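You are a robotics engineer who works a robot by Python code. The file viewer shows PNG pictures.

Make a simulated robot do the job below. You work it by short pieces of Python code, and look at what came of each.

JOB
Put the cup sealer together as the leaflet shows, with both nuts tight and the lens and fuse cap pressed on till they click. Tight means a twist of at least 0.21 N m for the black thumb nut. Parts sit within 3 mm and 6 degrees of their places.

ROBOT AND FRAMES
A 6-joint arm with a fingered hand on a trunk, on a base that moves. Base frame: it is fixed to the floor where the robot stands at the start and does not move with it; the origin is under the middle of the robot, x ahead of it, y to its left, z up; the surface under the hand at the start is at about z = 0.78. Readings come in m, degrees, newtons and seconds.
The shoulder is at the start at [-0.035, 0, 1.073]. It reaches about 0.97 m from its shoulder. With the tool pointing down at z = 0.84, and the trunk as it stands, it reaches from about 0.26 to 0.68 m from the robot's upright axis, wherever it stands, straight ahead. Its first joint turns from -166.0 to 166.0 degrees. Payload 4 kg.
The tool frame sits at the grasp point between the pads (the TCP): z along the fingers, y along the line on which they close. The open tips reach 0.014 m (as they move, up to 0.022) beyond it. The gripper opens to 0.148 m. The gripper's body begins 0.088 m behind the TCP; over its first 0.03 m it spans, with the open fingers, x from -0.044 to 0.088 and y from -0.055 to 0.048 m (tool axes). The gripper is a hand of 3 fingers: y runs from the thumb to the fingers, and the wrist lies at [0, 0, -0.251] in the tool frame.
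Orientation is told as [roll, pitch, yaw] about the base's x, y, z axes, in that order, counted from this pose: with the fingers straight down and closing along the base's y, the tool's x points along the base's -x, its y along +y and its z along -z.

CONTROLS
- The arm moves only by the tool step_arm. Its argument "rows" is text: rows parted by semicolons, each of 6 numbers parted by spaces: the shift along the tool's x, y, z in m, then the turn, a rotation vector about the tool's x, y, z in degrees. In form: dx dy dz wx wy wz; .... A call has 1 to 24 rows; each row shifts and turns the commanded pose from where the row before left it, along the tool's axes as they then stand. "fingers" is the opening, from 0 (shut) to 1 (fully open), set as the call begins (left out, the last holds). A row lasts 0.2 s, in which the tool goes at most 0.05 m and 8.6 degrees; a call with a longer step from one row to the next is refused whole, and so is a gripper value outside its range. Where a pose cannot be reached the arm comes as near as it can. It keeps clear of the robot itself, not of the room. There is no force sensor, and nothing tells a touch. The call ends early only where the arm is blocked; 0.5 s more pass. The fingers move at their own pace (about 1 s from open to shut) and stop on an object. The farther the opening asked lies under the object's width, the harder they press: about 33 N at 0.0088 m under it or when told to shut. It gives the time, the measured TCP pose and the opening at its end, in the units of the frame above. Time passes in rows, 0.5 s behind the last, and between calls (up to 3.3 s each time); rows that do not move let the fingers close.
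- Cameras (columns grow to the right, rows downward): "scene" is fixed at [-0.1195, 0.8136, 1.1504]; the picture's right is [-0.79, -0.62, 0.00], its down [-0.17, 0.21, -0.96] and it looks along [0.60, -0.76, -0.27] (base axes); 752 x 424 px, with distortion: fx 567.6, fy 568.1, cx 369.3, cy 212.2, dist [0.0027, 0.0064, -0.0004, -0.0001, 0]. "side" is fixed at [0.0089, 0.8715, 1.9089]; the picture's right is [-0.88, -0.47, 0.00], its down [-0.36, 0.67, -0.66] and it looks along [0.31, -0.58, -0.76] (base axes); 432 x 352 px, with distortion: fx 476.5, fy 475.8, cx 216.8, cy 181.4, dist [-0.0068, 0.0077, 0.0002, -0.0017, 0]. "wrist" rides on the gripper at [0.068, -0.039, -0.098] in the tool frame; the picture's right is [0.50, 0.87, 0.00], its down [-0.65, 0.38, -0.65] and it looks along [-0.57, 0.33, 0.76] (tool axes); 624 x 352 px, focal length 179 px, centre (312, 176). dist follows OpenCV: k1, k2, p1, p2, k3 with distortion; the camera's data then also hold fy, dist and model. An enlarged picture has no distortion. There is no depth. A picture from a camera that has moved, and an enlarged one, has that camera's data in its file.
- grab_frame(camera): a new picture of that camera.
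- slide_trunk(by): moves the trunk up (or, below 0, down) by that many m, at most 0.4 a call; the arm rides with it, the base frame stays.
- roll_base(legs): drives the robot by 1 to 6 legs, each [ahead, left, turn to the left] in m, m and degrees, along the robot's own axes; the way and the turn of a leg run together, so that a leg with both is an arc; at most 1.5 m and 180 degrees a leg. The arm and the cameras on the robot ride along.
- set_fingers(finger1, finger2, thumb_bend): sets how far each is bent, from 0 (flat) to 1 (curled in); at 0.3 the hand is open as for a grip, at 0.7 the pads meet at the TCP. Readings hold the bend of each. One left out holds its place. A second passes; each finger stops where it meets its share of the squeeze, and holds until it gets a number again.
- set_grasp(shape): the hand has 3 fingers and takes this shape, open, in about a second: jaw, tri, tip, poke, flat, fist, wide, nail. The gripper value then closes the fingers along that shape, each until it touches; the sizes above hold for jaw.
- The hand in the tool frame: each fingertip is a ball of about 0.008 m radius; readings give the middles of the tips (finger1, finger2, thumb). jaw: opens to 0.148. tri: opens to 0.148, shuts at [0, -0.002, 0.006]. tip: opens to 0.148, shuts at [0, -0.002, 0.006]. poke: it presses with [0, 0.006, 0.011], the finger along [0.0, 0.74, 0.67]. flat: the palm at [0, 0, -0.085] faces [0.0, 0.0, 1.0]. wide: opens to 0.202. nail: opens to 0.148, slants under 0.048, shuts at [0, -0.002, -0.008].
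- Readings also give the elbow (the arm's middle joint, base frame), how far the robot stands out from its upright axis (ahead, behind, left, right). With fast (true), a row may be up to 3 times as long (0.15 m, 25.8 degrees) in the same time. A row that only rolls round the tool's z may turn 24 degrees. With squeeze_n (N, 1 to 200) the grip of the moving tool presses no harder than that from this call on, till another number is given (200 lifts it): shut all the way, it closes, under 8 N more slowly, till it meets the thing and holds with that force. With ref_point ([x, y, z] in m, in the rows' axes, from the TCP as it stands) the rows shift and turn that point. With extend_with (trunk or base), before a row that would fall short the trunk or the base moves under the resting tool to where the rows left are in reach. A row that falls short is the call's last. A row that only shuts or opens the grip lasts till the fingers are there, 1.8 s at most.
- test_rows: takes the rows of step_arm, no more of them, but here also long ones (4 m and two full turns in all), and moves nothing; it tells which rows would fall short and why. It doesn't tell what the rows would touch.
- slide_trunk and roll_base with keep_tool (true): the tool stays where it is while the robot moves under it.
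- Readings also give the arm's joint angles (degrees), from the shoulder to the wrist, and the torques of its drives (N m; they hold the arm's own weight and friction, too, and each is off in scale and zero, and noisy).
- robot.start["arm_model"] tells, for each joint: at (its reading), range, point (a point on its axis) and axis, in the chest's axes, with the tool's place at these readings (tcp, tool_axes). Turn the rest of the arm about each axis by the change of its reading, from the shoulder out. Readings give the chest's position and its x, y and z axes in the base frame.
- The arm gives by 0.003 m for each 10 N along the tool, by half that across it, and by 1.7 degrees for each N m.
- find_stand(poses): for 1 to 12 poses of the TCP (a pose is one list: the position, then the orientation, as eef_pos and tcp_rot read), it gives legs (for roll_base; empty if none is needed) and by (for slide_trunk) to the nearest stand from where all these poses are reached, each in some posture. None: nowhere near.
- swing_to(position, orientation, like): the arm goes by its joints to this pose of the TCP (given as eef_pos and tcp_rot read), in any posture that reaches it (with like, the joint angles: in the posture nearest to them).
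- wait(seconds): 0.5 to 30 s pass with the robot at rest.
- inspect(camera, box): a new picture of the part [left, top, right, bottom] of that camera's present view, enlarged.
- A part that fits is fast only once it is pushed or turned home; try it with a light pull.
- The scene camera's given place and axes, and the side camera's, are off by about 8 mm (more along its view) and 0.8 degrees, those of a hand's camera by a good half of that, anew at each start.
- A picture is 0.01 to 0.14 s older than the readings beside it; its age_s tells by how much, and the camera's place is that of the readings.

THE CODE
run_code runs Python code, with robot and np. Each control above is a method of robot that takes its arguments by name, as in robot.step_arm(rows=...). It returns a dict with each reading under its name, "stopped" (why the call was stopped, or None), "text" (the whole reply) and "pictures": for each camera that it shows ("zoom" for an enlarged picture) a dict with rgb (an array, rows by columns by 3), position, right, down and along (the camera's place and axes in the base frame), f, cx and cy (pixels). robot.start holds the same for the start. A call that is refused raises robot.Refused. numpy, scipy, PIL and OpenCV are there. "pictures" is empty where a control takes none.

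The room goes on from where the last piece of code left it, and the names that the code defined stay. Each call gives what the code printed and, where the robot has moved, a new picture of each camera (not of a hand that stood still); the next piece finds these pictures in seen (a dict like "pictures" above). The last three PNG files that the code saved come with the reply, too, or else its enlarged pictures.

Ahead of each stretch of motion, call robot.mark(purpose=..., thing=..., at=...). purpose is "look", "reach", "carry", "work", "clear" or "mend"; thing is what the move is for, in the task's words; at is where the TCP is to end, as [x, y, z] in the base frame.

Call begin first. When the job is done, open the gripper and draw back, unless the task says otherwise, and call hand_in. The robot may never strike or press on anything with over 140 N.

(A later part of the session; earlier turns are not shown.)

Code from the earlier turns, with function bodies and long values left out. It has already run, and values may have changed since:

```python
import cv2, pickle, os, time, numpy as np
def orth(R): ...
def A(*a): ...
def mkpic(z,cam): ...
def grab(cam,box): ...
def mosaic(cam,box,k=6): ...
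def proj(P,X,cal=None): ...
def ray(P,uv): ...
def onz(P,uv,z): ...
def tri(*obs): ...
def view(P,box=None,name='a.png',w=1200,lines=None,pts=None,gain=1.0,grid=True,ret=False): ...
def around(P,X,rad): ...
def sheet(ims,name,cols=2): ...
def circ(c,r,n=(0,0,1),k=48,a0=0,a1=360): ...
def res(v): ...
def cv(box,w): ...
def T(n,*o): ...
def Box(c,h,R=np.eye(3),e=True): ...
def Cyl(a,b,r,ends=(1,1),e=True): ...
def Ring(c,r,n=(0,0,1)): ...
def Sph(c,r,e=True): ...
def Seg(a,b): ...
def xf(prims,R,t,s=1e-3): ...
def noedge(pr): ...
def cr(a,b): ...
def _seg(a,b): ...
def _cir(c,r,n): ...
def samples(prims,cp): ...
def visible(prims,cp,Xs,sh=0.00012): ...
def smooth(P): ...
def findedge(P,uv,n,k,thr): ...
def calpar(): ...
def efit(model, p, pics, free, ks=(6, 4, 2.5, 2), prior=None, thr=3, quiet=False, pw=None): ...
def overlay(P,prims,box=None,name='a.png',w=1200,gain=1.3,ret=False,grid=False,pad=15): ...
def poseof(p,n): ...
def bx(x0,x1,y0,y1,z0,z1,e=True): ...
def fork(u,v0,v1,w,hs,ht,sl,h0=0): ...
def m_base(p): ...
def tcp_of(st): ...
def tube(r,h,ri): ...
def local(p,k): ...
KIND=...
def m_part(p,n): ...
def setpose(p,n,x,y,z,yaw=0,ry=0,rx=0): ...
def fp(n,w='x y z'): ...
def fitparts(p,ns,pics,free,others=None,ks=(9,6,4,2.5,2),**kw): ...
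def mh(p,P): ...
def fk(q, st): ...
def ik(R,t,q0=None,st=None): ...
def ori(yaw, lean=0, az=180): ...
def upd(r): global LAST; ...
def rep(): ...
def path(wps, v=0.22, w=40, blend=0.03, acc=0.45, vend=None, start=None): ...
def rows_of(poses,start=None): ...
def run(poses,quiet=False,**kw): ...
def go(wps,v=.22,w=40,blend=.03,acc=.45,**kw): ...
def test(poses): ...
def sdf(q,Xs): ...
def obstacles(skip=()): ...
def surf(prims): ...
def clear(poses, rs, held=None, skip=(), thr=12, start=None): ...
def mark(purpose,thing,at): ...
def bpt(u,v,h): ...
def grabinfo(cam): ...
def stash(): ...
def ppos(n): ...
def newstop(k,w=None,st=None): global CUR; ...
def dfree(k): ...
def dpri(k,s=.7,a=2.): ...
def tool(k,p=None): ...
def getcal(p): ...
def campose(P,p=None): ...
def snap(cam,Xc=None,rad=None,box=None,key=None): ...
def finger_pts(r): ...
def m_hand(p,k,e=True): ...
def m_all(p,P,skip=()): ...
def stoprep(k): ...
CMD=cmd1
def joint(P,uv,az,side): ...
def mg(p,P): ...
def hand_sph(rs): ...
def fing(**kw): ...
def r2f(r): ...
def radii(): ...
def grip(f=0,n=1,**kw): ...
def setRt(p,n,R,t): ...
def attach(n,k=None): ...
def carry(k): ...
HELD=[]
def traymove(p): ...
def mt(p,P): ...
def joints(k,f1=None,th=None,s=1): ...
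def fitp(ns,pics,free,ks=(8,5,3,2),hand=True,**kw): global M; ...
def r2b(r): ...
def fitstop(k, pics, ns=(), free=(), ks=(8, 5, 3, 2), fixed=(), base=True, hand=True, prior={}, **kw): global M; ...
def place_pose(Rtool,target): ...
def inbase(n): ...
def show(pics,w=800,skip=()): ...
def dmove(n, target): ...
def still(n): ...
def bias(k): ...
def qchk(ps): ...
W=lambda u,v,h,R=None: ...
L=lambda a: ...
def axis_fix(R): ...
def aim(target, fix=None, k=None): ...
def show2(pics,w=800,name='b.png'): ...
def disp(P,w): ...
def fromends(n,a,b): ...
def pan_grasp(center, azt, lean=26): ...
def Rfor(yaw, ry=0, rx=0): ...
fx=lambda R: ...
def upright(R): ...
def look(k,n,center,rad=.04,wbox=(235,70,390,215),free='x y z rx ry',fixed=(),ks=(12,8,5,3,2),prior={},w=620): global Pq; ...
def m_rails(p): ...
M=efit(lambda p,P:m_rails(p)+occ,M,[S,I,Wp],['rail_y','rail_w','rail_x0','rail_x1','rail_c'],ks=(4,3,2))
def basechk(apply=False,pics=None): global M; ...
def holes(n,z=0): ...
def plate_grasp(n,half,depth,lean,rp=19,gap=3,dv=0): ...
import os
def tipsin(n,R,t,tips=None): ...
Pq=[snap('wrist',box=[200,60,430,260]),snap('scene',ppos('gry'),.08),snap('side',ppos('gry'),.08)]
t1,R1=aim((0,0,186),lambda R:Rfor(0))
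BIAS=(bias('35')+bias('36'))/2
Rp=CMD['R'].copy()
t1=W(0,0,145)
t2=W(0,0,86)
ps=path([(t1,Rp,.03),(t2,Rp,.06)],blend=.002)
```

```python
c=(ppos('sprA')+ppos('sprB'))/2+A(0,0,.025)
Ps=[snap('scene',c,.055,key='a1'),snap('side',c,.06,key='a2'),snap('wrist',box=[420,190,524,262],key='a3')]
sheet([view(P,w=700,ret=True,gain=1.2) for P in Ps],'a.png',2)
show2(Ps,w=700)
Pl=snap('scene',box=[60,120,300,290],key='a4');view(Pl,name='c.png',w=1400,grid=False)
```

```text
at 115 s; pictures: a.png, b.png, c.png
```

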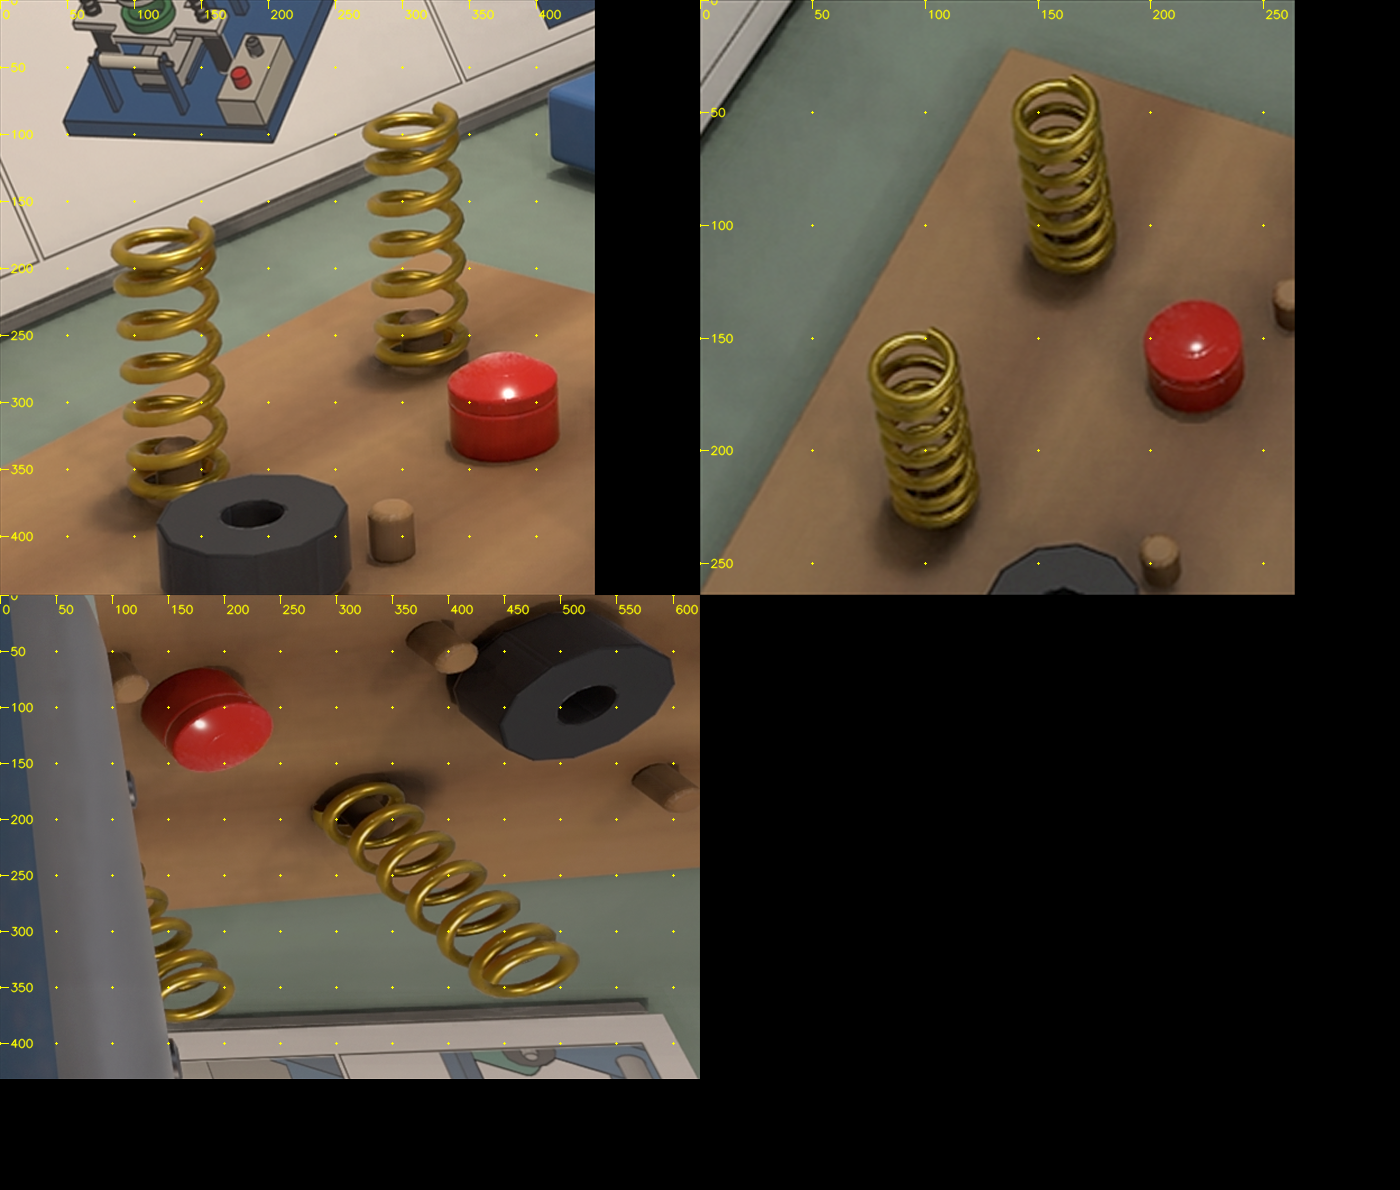

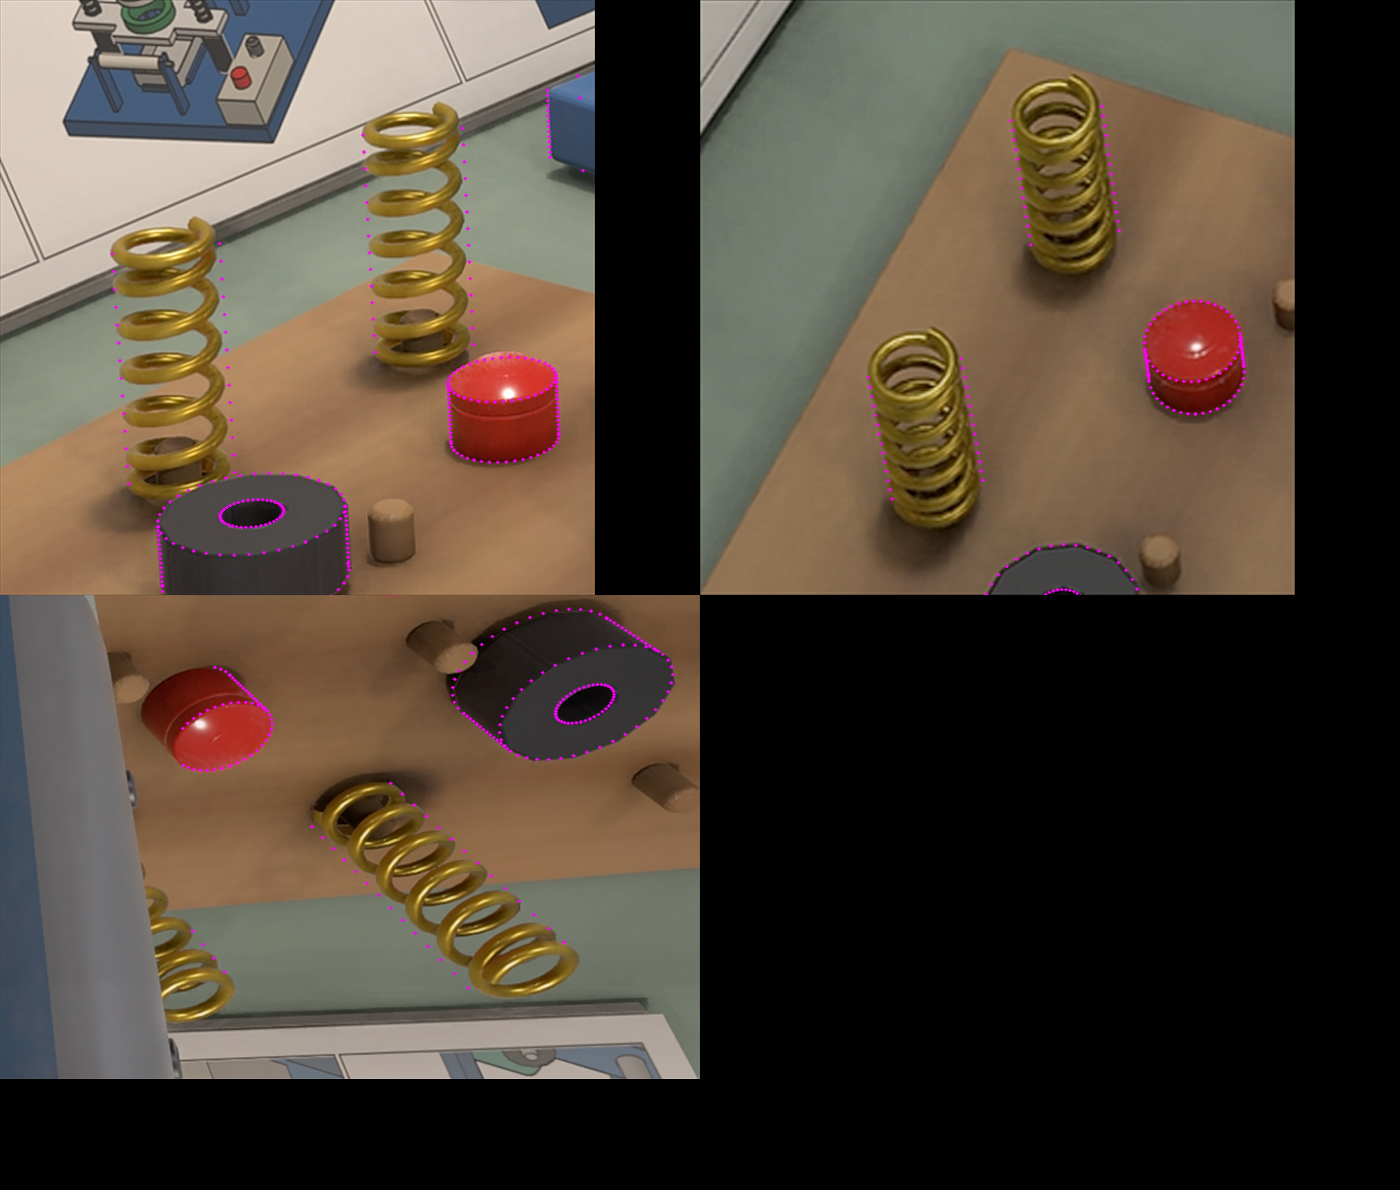

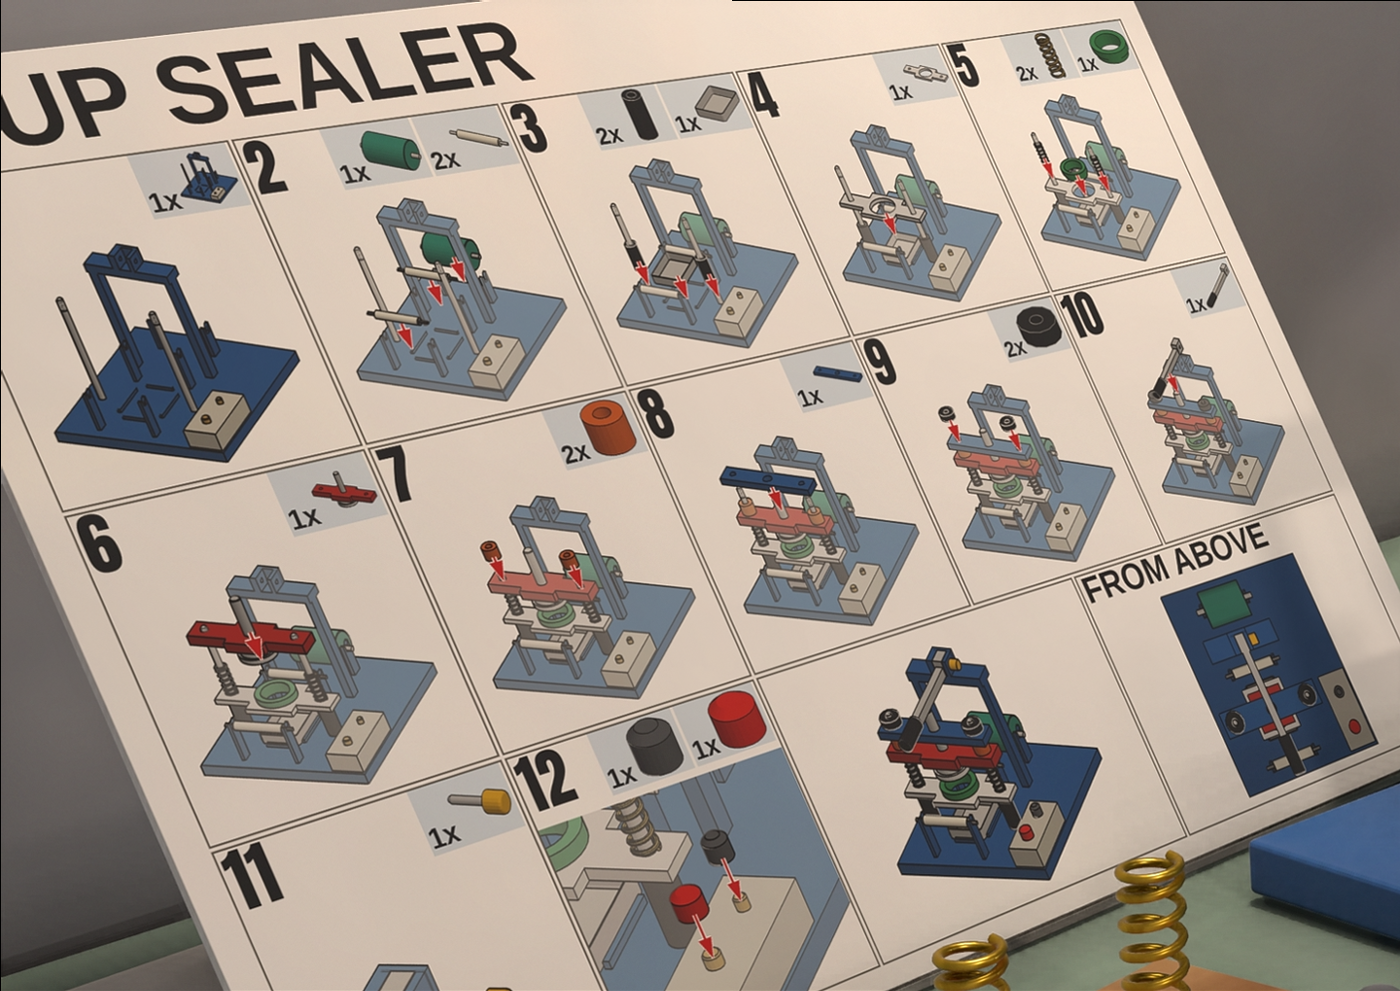

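```python
src='''
def helix(p,n,N=260):
    th=np.linspace(0,p['hx_n'],N);z=np.interp(th,[0,p['hx_a'],p['hx_n']-p['hx_b'],p['hx_n']],[p['hx_z0'],p['hx_z1'],p['hx_z2'],p['hx_z3']])
    R,t=poseof(p,n);return t+np.c_[p['hx_R']*np.cos(2*np.pi*th),p['hx_R']*np.sin(2*np.pi*th),z]@R.T*1e-3
def ymask(P):
    a=cv2.GaussianBlur(P['rgb'].astype(np.float32),(0,0),.7)+3
    return (np.clip((.60-a[...,2]/a[...,1])/.22,0,1)*np.clip((a[...,1]/a[...,0]-.55)/.1,0,1)*np.clip((1.15-a[...,1]/a[...,0])/.1,0,1)).astype(np.float32)
def rhelix(p,n,P,box):
    Xs=helix(p,n);cp,R=campose(P,p);uv=proj(P,Xs,p)-.5-box[:2];rad=P['f']*p['hx_r']*1e-3/((Xs-cp)@R[:,2])
    H,W_=box[3]-box[1],box[2]-box[0];D=np.full((H,W_),9.,np.float32)
    for a,b,r in zip(uv[:-1],uv[1:],rad):
        l,t=np.maximum(np.floor(np.minimum(a,b)-r-2).astype(int),0);rr,bb=np.minimum(np.ceil(np.maximum(a,b)+r+3).astype(int),[W_,H])
        if rr<=l or bb<=t: continue
        x=np.arange(l,rr)[None]-a[0];y=np.arange(t,bb)[:,None]-a[1];d=b-a;s=np.clip((x*d[0]+y*d[1])/(d@d+1e-9),0,1)
        D[t:bb,l:rr]=np.minimum(D[t:bb,l:rr],np.hypot(x-s*d[0],y-s*d[1])-r)
    return np.clip(.5-D/1.5,0,1)
def fithelix(ns,pics,free,sig=(6,3,1.2),quiet=False):
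    global M
    jobs=[]
    for P in pics:
        Y=ymask(P);H,W_=Y.shape
        for n in ns:
            Xs=helix(M,n);uv=proj(P,Xs);box=np.r_[np.maximum(uv.min(0)-30,0),np.minimum(uv.max(0)+30,[W_,H])].astype(int)
            if box[2]-box[0]<10 or box[3]-box[1]<10: continue
            cp,R=campose(P);dep=((Xs-cp)@R[:,2]).mean()+M['hx_R']*1e-3*0
            gx,gy=np.meshgrid(np.arange(box[0],box[2],3)+.5,np.arange(box[1],box[3],3)+.5)
            G=cp+np.c_[(gx.ravel()-P['cx'])/P['f'],(gy.ravel()-P['cy'])/P['f'],np.ones(gx.size)]@R.T*dep
            occ=m_hand(M,P['stop'])+sum([m_part(M,k) for k in KIND if KIND[k]!='spr'],[])
            v=visible(occ,cp,G).reshape(gx.shape).astype(np.float32);v=cv2.erode(cv2.resize(v,(box[2]-box[0],box[3]-box[1])),np.ones((5,5)))
            jobs.append((P,n,box,Y[box[1]:box[3],box[0]:box[2]],v))
    for s in sig:
        def f(x):
            p=dict(M,**dict(zip(free,x)))
            return np.concatenate([cv2.GaussianBlur((rhelix(p,n,P,box)-Y)*v,(0,0),s)[::2,::2].ravel() for P,n,box,Y,v in jobs]+[(x-x0)*.05])
        x0=np.array([M[k] for k in free],float);x=x0.copy()
        for it in range(4):
            r=f(x);st=np.array([.01 if k in('hx_n','hx_a','hx_b') else 2. if k.endswith('yaw') else .1 for k in free])
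            J=np.stack([(f(x+st*np.eye(len(x))[j])-r)/st[j] for j in range(len(x))],1);x=x-np.linalg.lstsq(J,r,rcond=None)[0]
        M=dict(M,**dict(zip(free,x)))
    if not quiet: print({k:round(float(M[k]),2) for k in free},'rms',np.sqrt((r**2).mean()).round(3))
    return (r**2).mean()
def showhelix(ns,pics,name='a.png',w=620):
    sheet([view(P,w=w,ret=True,gain=1.2,grid=False,lines=[helix(M,n) for n in ns]) for P in pics],name,3)
'''
open('lib7.py','w').write(src);exec(src)
M.update(hx_n=7,hx_a=1,hx_b=1,hx_z0=1.3,hx_z1=5,hx_z2=44,hx_z3=48,hx_R=7.5,hx_r=1.3,sprA_yaw=-70,sprB_yaw=-70)
sheet([np.dstack([ymask(P)*255]*3).astype(np.uint8) for P in Ps],'b.png',3)
showhelix(['sprA','sprB'],Ps)
```

```text
at 115 s; pictures: b.png, a.png
```

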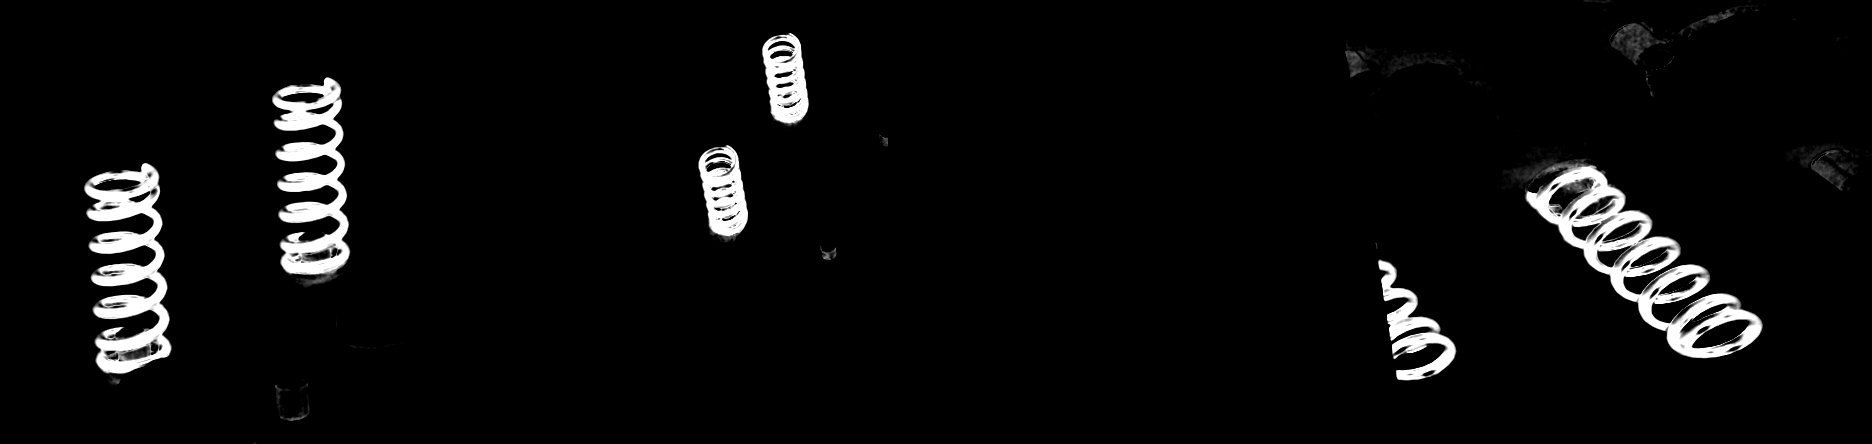

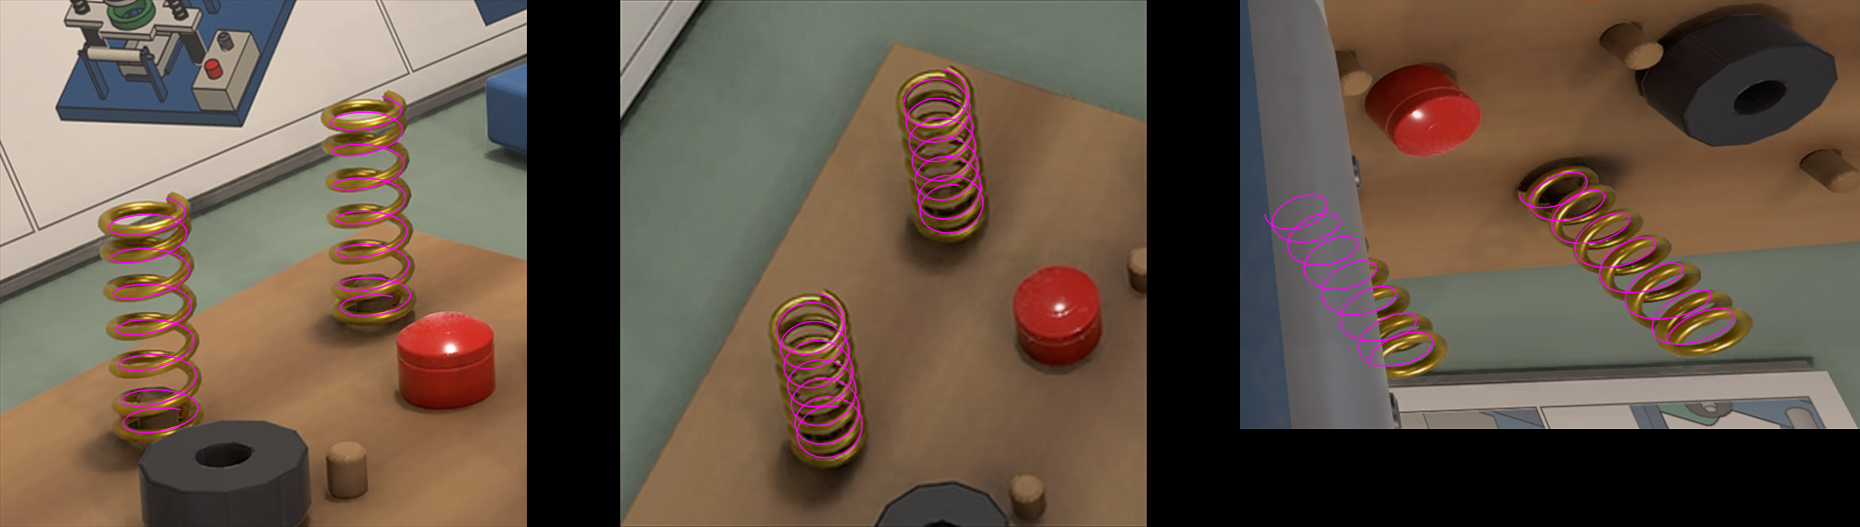

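```python
t0=time.time()
fithelix(['sprA','sprB'],Ps,fp('sprA','x y yaw')+fp('sprB','x y yaw')+['hx_z0','hx_z1','hx_z2','hx_z3','hx_R','hx_r','hx_n'],sig=(4,1.5))
print(time.time()-t0);showhelix(['sprA','sprB'],Ps)
```

```text
{'sprA_x': 502.13, 'sprA_y': 335.8, 'sprA_yaw': -58.92, 'sprB_x': 510.57, 'sprB_y': 270.22, 'sprB_yaw': -51.24, 'hx_z0': 1.5, 'hx_z1': 4.91, 'hx_z2': 45.89, 'hx_z3': 48.7, 'hx_R': 7.77, 'hx_r': 1.17, 'hx_n': 6.92} rms 0.111
25.48493266105652
at 115 s; pictures: a.png
```

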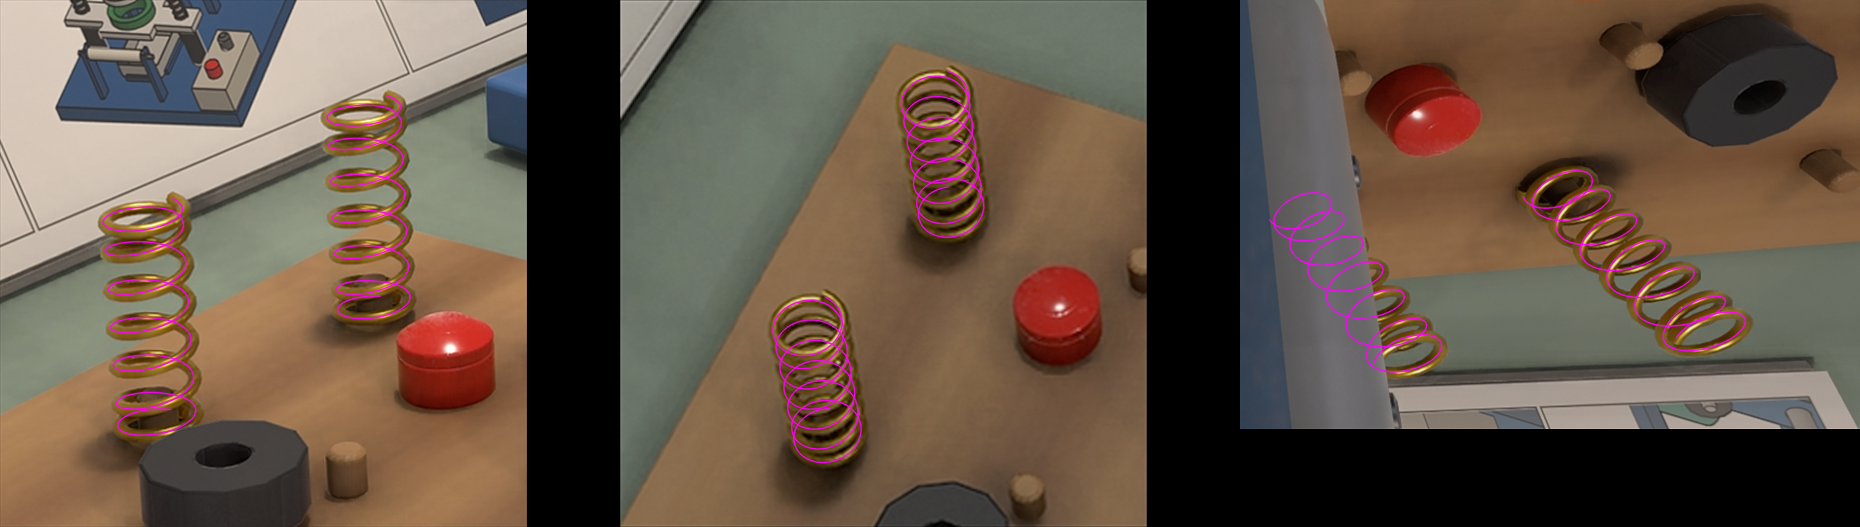

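```python
M['spr_h']=50;M['spr_r']=9
Rv=ori(-30);gB=ppos('sprB')+A(0,0,.045)
hov=gB+A(0,0,.06)
c0=CMD['t'].copy()
ps=path([(c0+A(0,0,.03),None),(bpt(-25,3,215),Rv),(bpt(0,120,215),Rv),(hov,Rv)],blend=[.01,.04,.06])
clear(ps,radii(),thr=22);qchk(ps)
ps2=path([(gB,Rv)],v=.1,start=ps[-1]);clear(ps2,28,thr=22,start=ps[-1])
```

```text
rows 12 near: ['r2/pad150 2.8 @0.5', 'gry/pad150 11.4 @0.5', 'base82/pad150 11.9 @4.5', 'base39/pad150 12.7 @4.0', 'base80/pad150 13.8 @5.5', 'base1/palm-95 18.5 @0.5', 'base79/pad150 20.5 @3.5']
q min [-29.  -5.  -0.  71.  -6.  62. -47.   0.] max [-12.  30.  -0. 110.  -1.  72. -30.   0.] max step [5. 6. 0. 6. 1. 3. 5. 0.]
rows 4 near: ['sprB/pad30 10.8 @4.0', 'sprA/pad30 15.8 @4.0', 'lens/pad30 20.7 @4.0']
at 115 s; pictures: none, as the robot has not moved
```

```python
mark('reach','spring',gB)
run(ps)
newstop('39')
Pq=[snap('wrist',box=[200,30,430,230]),snap('scene',gB+A(0,0,.02),.08),snap('side',gB+A(0,0,.02),.08)]
fitstop('39',Pq,fixed=['nutB','lens','cap','slA','slB'],ks=(12,8,5,3,2))
fithelix(['sprB'],Pq,fp('sprB','x y'),sig=(2,))
show(Pq)
```

```text
t=118.2 tcp [510.5 272.1 890.2] err [-0.07  1.88 -1.3 ] [-0.04  0.14 -0.1 ] gap 0.0343 bend [0.59, 0.31, 0.59] stopped None
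  tips [[24.9, 14.0, 6.1], [-70.2, 39.8, 6.1], [-0.7, -28.5, 6.3]] q [-28.6, 30.6, 0.0, 70.4, -5.9, 68.8, -29.6] tau [-0.59, -22.57, 0.2, -5.86, 0.1, -0.01, 0.02] trunk [-0.125, 0.192]
d0@39=-0.80(0.13) d1@39=0.80(0.13) d2@39=-0.15(0.16) d3@39=-0.26(1.29) d4@39=0.33(1.40) d5@39=0.08(0.99) [(381, 0.72), (110, 0.91), (81, 0.77)]
39 true-cmd [-1.76  2.04 -1.9 ] [-0.07  0.19 -0.11] | -eef [-1.69  0.16 -0.6 ] [-0.03  0.06 -0.01] | -cam [0.09 1.44 0.29] [ 0.   -0.02  0.02]
{'sprB_x': 510.57, 'sprB_y': 270.19} rms 0.109
at 118 s; pictures: scene, wrist, side, a.png, b.png
```

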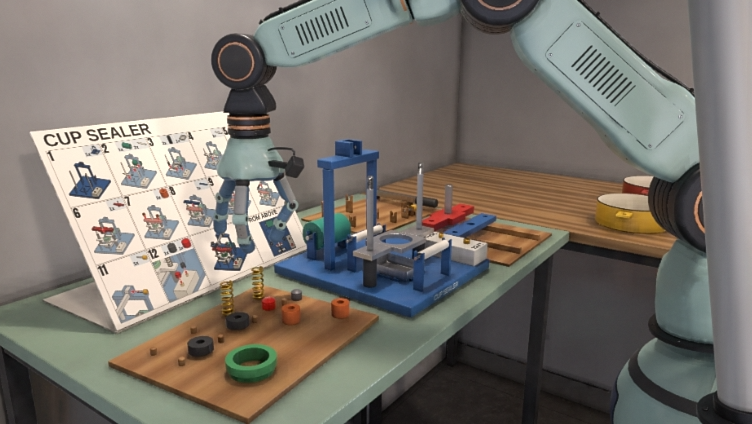

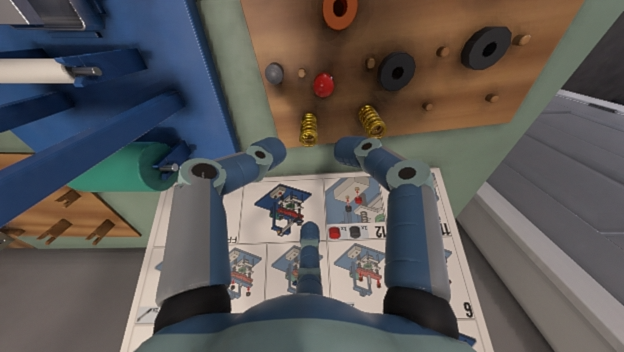

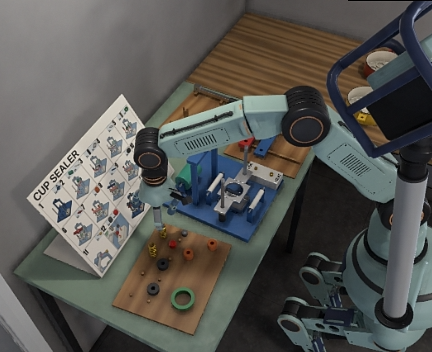

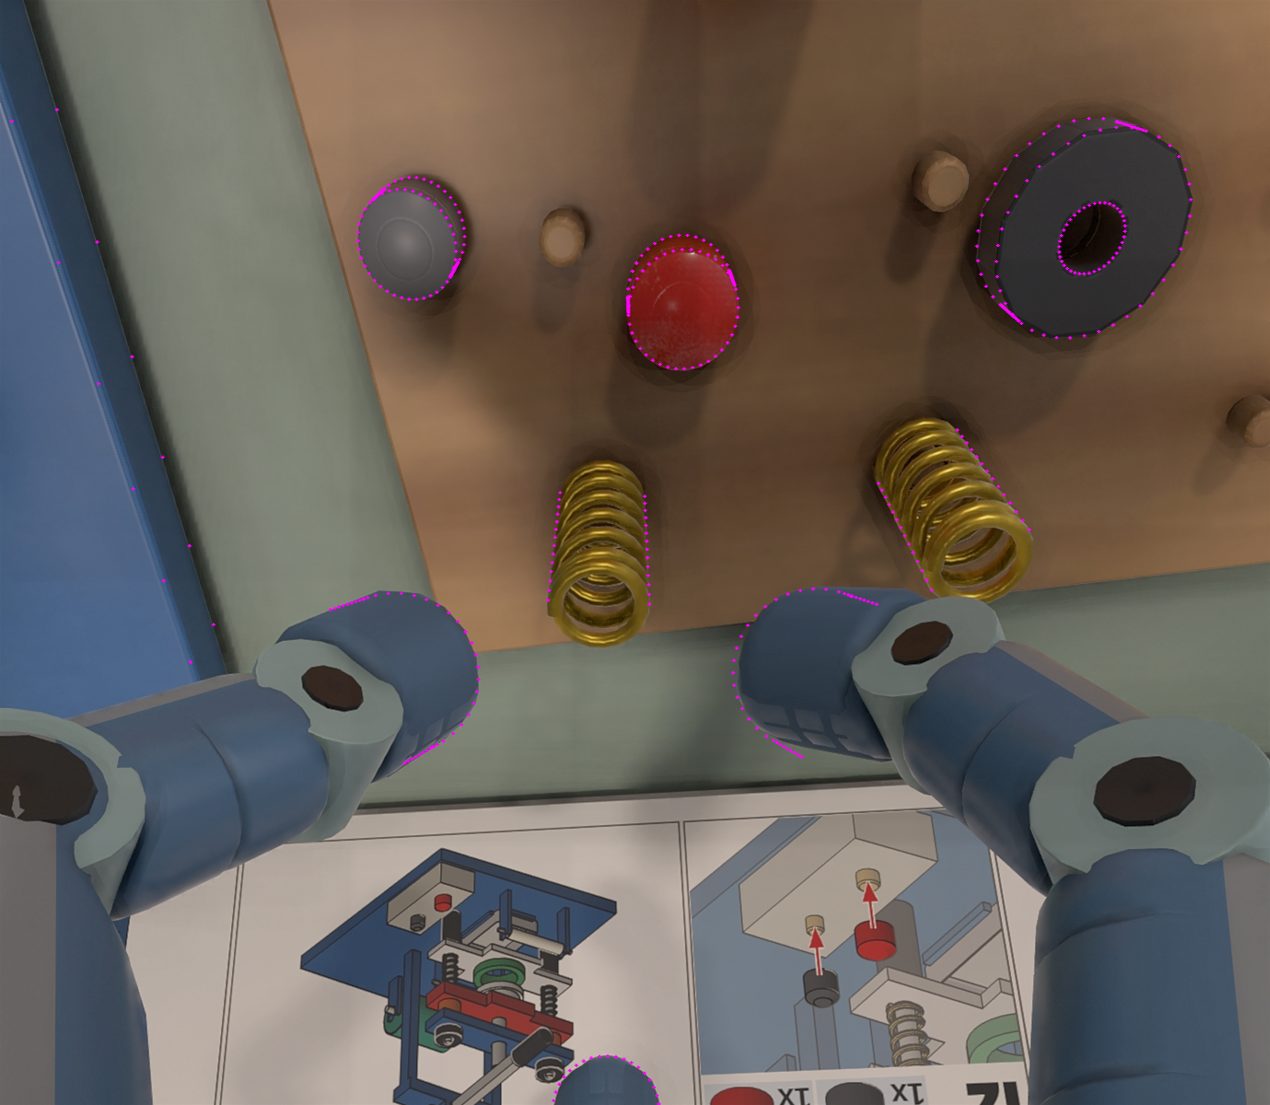

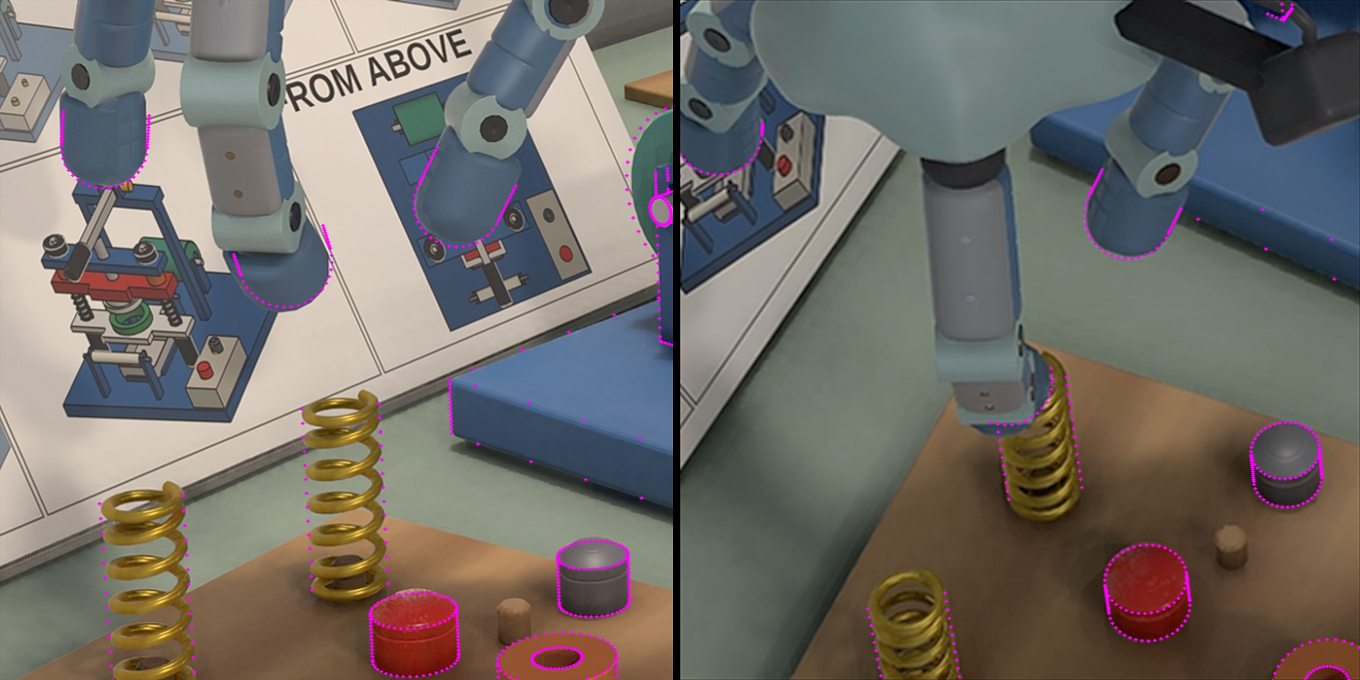

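```python
go([(gB-bias('39')*A(.7,.7,1),Rv)],v=.08,fingers=r2f(27),squeeze_n=10)
newstop('40')
Pq=[snap('wrist',box=[215,60,415,230]),snap('scene',gB,.06),snap('side',gB,.06)]
fitstop('40',Pq,fixed=['nutB','lens','cap','slA','slB'],ks=(12,8,5,3,2))
print((tool('40')[1]-gB)*1e3,radii());show2(Pq,w=600)
```

```text
t=119.7 tcp [509.6 269.6 832.3] err [-2.2   0.81 -1.1 ] [ 0.05  0.09 -0.1 ] gap 0.0416 bend [0.6, 0.57, 0.59] stopped None
  tips [[24.2, 14.1, 6.6], [-28.0, 15.3, 6.1], [-0.9, -27.1, 6.4]] q [-27.8, 33.7, 0.0, 74.7, -6.2, 61.3, -29.6] tau [-0.25, -23.24, 0.1, -4.97, 0.13, 0.06, -0.01] trunk [-0.125, 0.192]
d0@40=-0.82(0.09) d1@40=0.39(0.09) d2@40=-0.76(0.17) d3@40=0.57(1.70) d4@40=-0.48(1.88) d5@40=-0.36(1.41) [(255, 1.28), (70, 0.57), (70, 0.84)]
40 true-cmd [-2.55  0.97 -2.26] [ 0.1   0.09 -0.15] | -eef [-0.35  0.16 -1.16] [ 0.05  0.   -0.05] | -cam [-1.29  0.62 -0.36] [ 0.01 -0.06  0.01]
[-1.3225 -0.4579 -0.3604] [28.0, 31.9, 27.1]
at 120 s; pictures: scene, wrist, side, b.png
```

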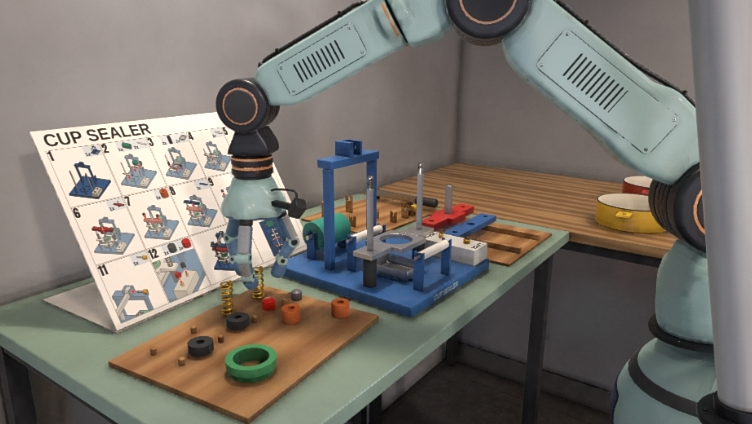

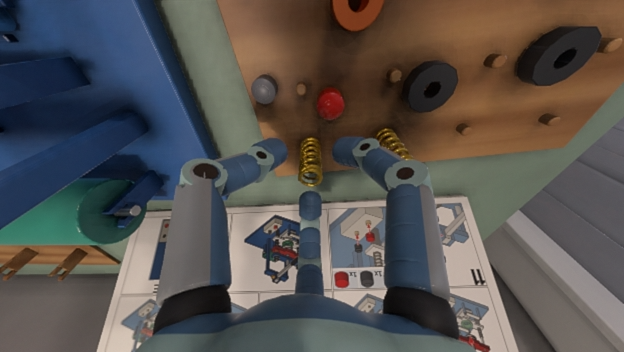

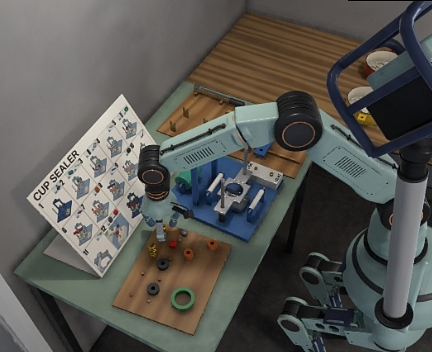

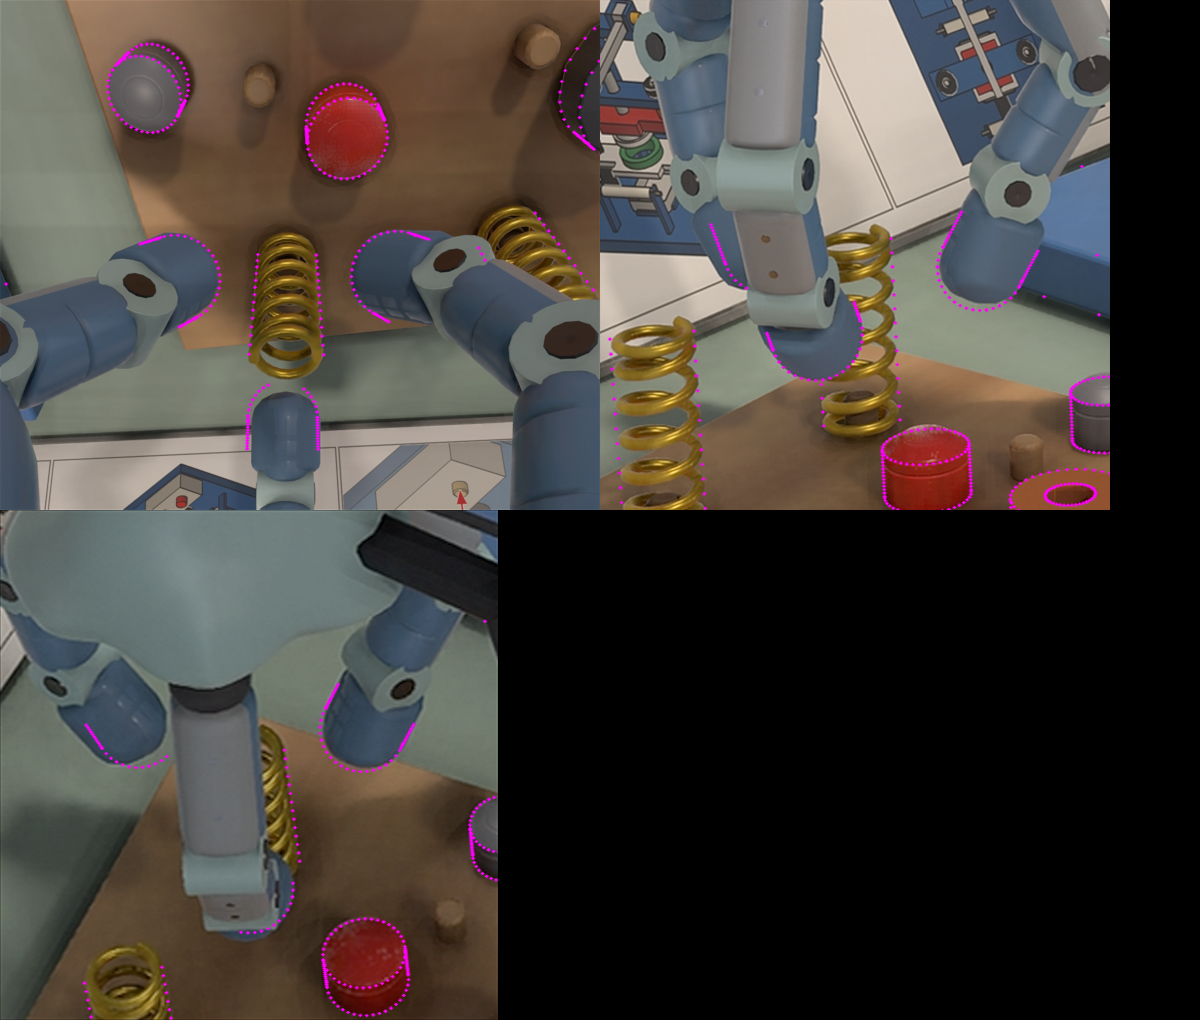

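```python
run([(CMD['t']+A(1.3,.45,0)*1e-3,Rv)]);print(radii())
grip(0,squeeze_n=10);print(radii())
newstop('41')
Pq=[snap('wrist',box=[215,60,415,230]),snap('scene',gB,.06),snap('side',gB,.06)]
fitstop('41',Pq,fixed=['nutB','lens','cap','slA','slB'],ks=(12,8,5,3,2))
fithelix(['sprB'],Pq,fp('sprB','x y z rx ry'),sig=(4,1.5))
attach('sprB','41');print(HELD[2]*1e3,np.degrees(HELD[1][:,2]));showhelix(['sprB'],Pq)
```

```text
t=120.4 tcp [512.1 271.4 832.7] err [-1.    2.16 -0.7 ] [-0.04  0.14 -0.1 ] gap 0.0368 bend [0.6, 0.59, 0.6] stopped None
  tips [[22.4, 12.9, 5.9], [-24.5, 13.6, 5.9], [-0.9, -27.1, 6.4]] q [-27.8, 34.0, 0.0, 74.0, -6.1, 61.7, -29.7] tau [-0.44, -23.19, 0.46, -5.21, 0.11, -0.03, -0.02] trunk [-0.125, 0.192]
[25.8, 28.0, 27.1]
t=121.7 tcp [511.9 271.7 832.4] err [-1.2   2.46 -1.  ] [ 0.05  0.09 -0.1 ] gap 0.0118 bend [0.66, 0.67, 0.67] stopped None
  tips [[13.9, 7.7, 5.8], [-12.0, 7.2, 5.3], [0.4, -13.4, 5.8]] q [-27.8, 34.0, 0.0, 74.0, -6.1, 61.6, -29.7] tau [-0.35, -23.0, 0.01, -5.22, 0.12, -0.01, -0.03] trunk [-0.125, 0.192]
[15.9, 14.0, 13.4]
d0@41=-0.17(0.09) d1@41=-0.19(0.10) d2@41=0.53(0.19) d3@41=-0.13(1.78) d4@41=0.43(1.87) d5@41=0.65(1.30) [(274, 0.74), (42, 0.96), (50, 1.24)]
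41 true-cmd [-1.74  1.33 -0.81] [ 0.04  0.13 -0.03] | -eef [-0.54 -1.13  0.19] [-0.01  0.05  0.07] | -cam [0.2  0.75 0.87] [-0.01  0.    0.01]
{'sprB_x': 511.46, 'sprB_y': 271.47, 'sprB_z': 787.16, 'sprB_rx': -1.0, 'sprB_ry': -1.02} rms 0.103
[ 0.2502  0.85   45.4281] [  0.7277   1.2687 -57.2771]
at 122 s; pictures: scene, wrist, side, a.png
```

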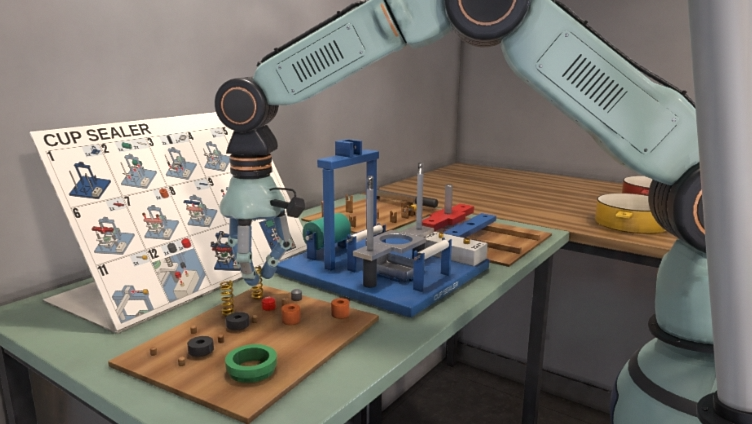

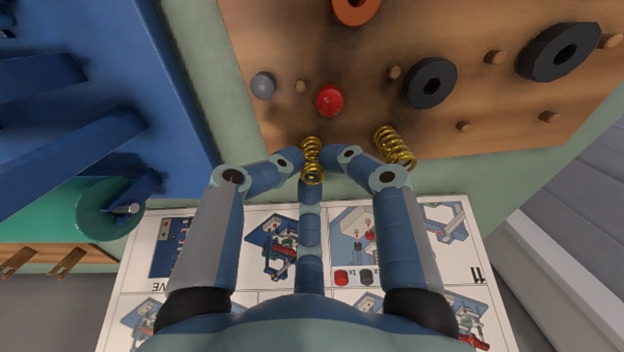

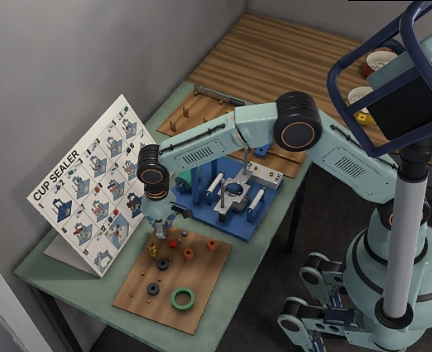

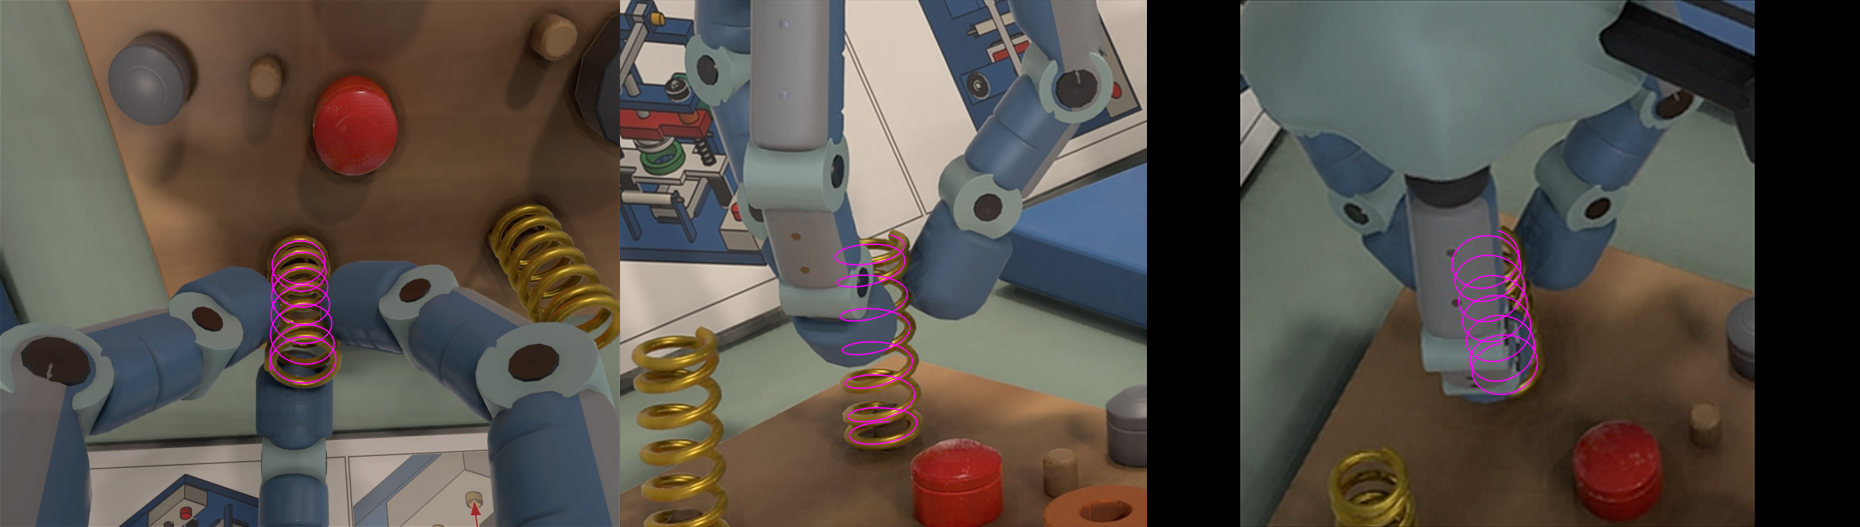

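```python
BIAS=A(0,0,-.0005);Rp=upright(Rv);c0=CMD['t'].copy()
ps=path([(c0+A(0,0,.025),None,.08),(W(95,170,170),Rp),(W(20,60,205),Rp),(W(0,-70,200),Rp),(W(0,-70,182),Rp,.07)],blend=[.01,.05,.05,.015])
clear([(t+BIAS,R) for t,R in ps],radii(),HELD,thr=22);qchk(ps)
```

```text
rows 15 near: ['table/HELD 8.9 @0.5', 'base41/HELD 13.3 @15.0']
q min [-28.  -5.  -0.  71.  -6.  63. -61.   0.] max [  0.  33.   0. 100.   2.  79. -30.   0.] max step [6. 6. 0. 6. 1. 4. 6. 0.]
at 122 s; pictures: none, as the robot has not moved
```

```python
src='''
def lookspr(k,n,center,rad=.05,fixed=('gry',)):
    global Pq
    newstop(k)
    if HELD: carry(k)
    Pq=[snap('wrist',box=[215,50,415,220]),snap('scene',center,rad),snap('side',center,rad)]
    t0=tool(k)[1];fitstop(k,Pq,fixed=list(fixed),ks=(12,8,5,3,2))
    if HELD: carry(k)
    fithelix([n],Pq,fp(n,'x y z rx ry'),sig=(4,1.5))
    if HELD: attach(n,k);print('in hand',HELD[2]*1e3)
    inbase(n);R,t=poseof(M,n);print('axis',np.degrees(R[:2,2]));showhelix([n],Pq)
'''
open('lib7.py','a').write(src);exec(src)
mark('carry','spring',W(0,-70,58))
run(ps);lookspr('42','sprB',bpt(0,-70,195))
```

```text
t=125.2 tcp [ 388.     4.8 1025.1] err [-0.93  0.25 -1.53] [-0.07  0.01 -0.01] gap 0.0123 bend [0.66, 0.67, 0.67] stopped None
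  tips [[13.9, 7.7, 5.8], [-11.0, 7.0, 5.8], [0.6, -13.0, 4.8]] q [0.1, -4.8, 0.0, 100.1, 1.4, 72.9, -60.4] tau [1.72, -12.23, 0.31, -5.84, 0.07, 0.1, 0.01] trunk [-0.125, 0.192]
d0@42=-0.18(0.14) d1@42=-0.01(0.12) d2@42=-0.80(0.16) d3@42=-0.68(0.70) d4@42=1.61(0.76) d5@42=1.32(0.76) [(1214, 0.81), (60, 0.94), (45, 1.23)]
42 true-cmd [-0.46 -0.34 -1.81] [-0.16  0.13  0.  ] | -eef [ 0.47 -0.59 -0.28] [-0.09  0.12  0.01] | -cam [-0.83  0.58 -1.33] [0.01 0.07 0.14]
{'sprB_x': 387.9, 'sprB_y': 6.04, 'sprB_z': 981.0, 'sprB_rx': -0.0, 'sprB_ry': -0.73} rms 0.068
in hand [ 0.8295  0.4883 43.8603]
sprB in base [ -1.24 -70.52 182.26] yaw,ry,rx [-51.43  -0.73  -0.  ]
axis [-0.4577  0.5727]
at 125 s; pictures: scene, wrist, side, a.png
```

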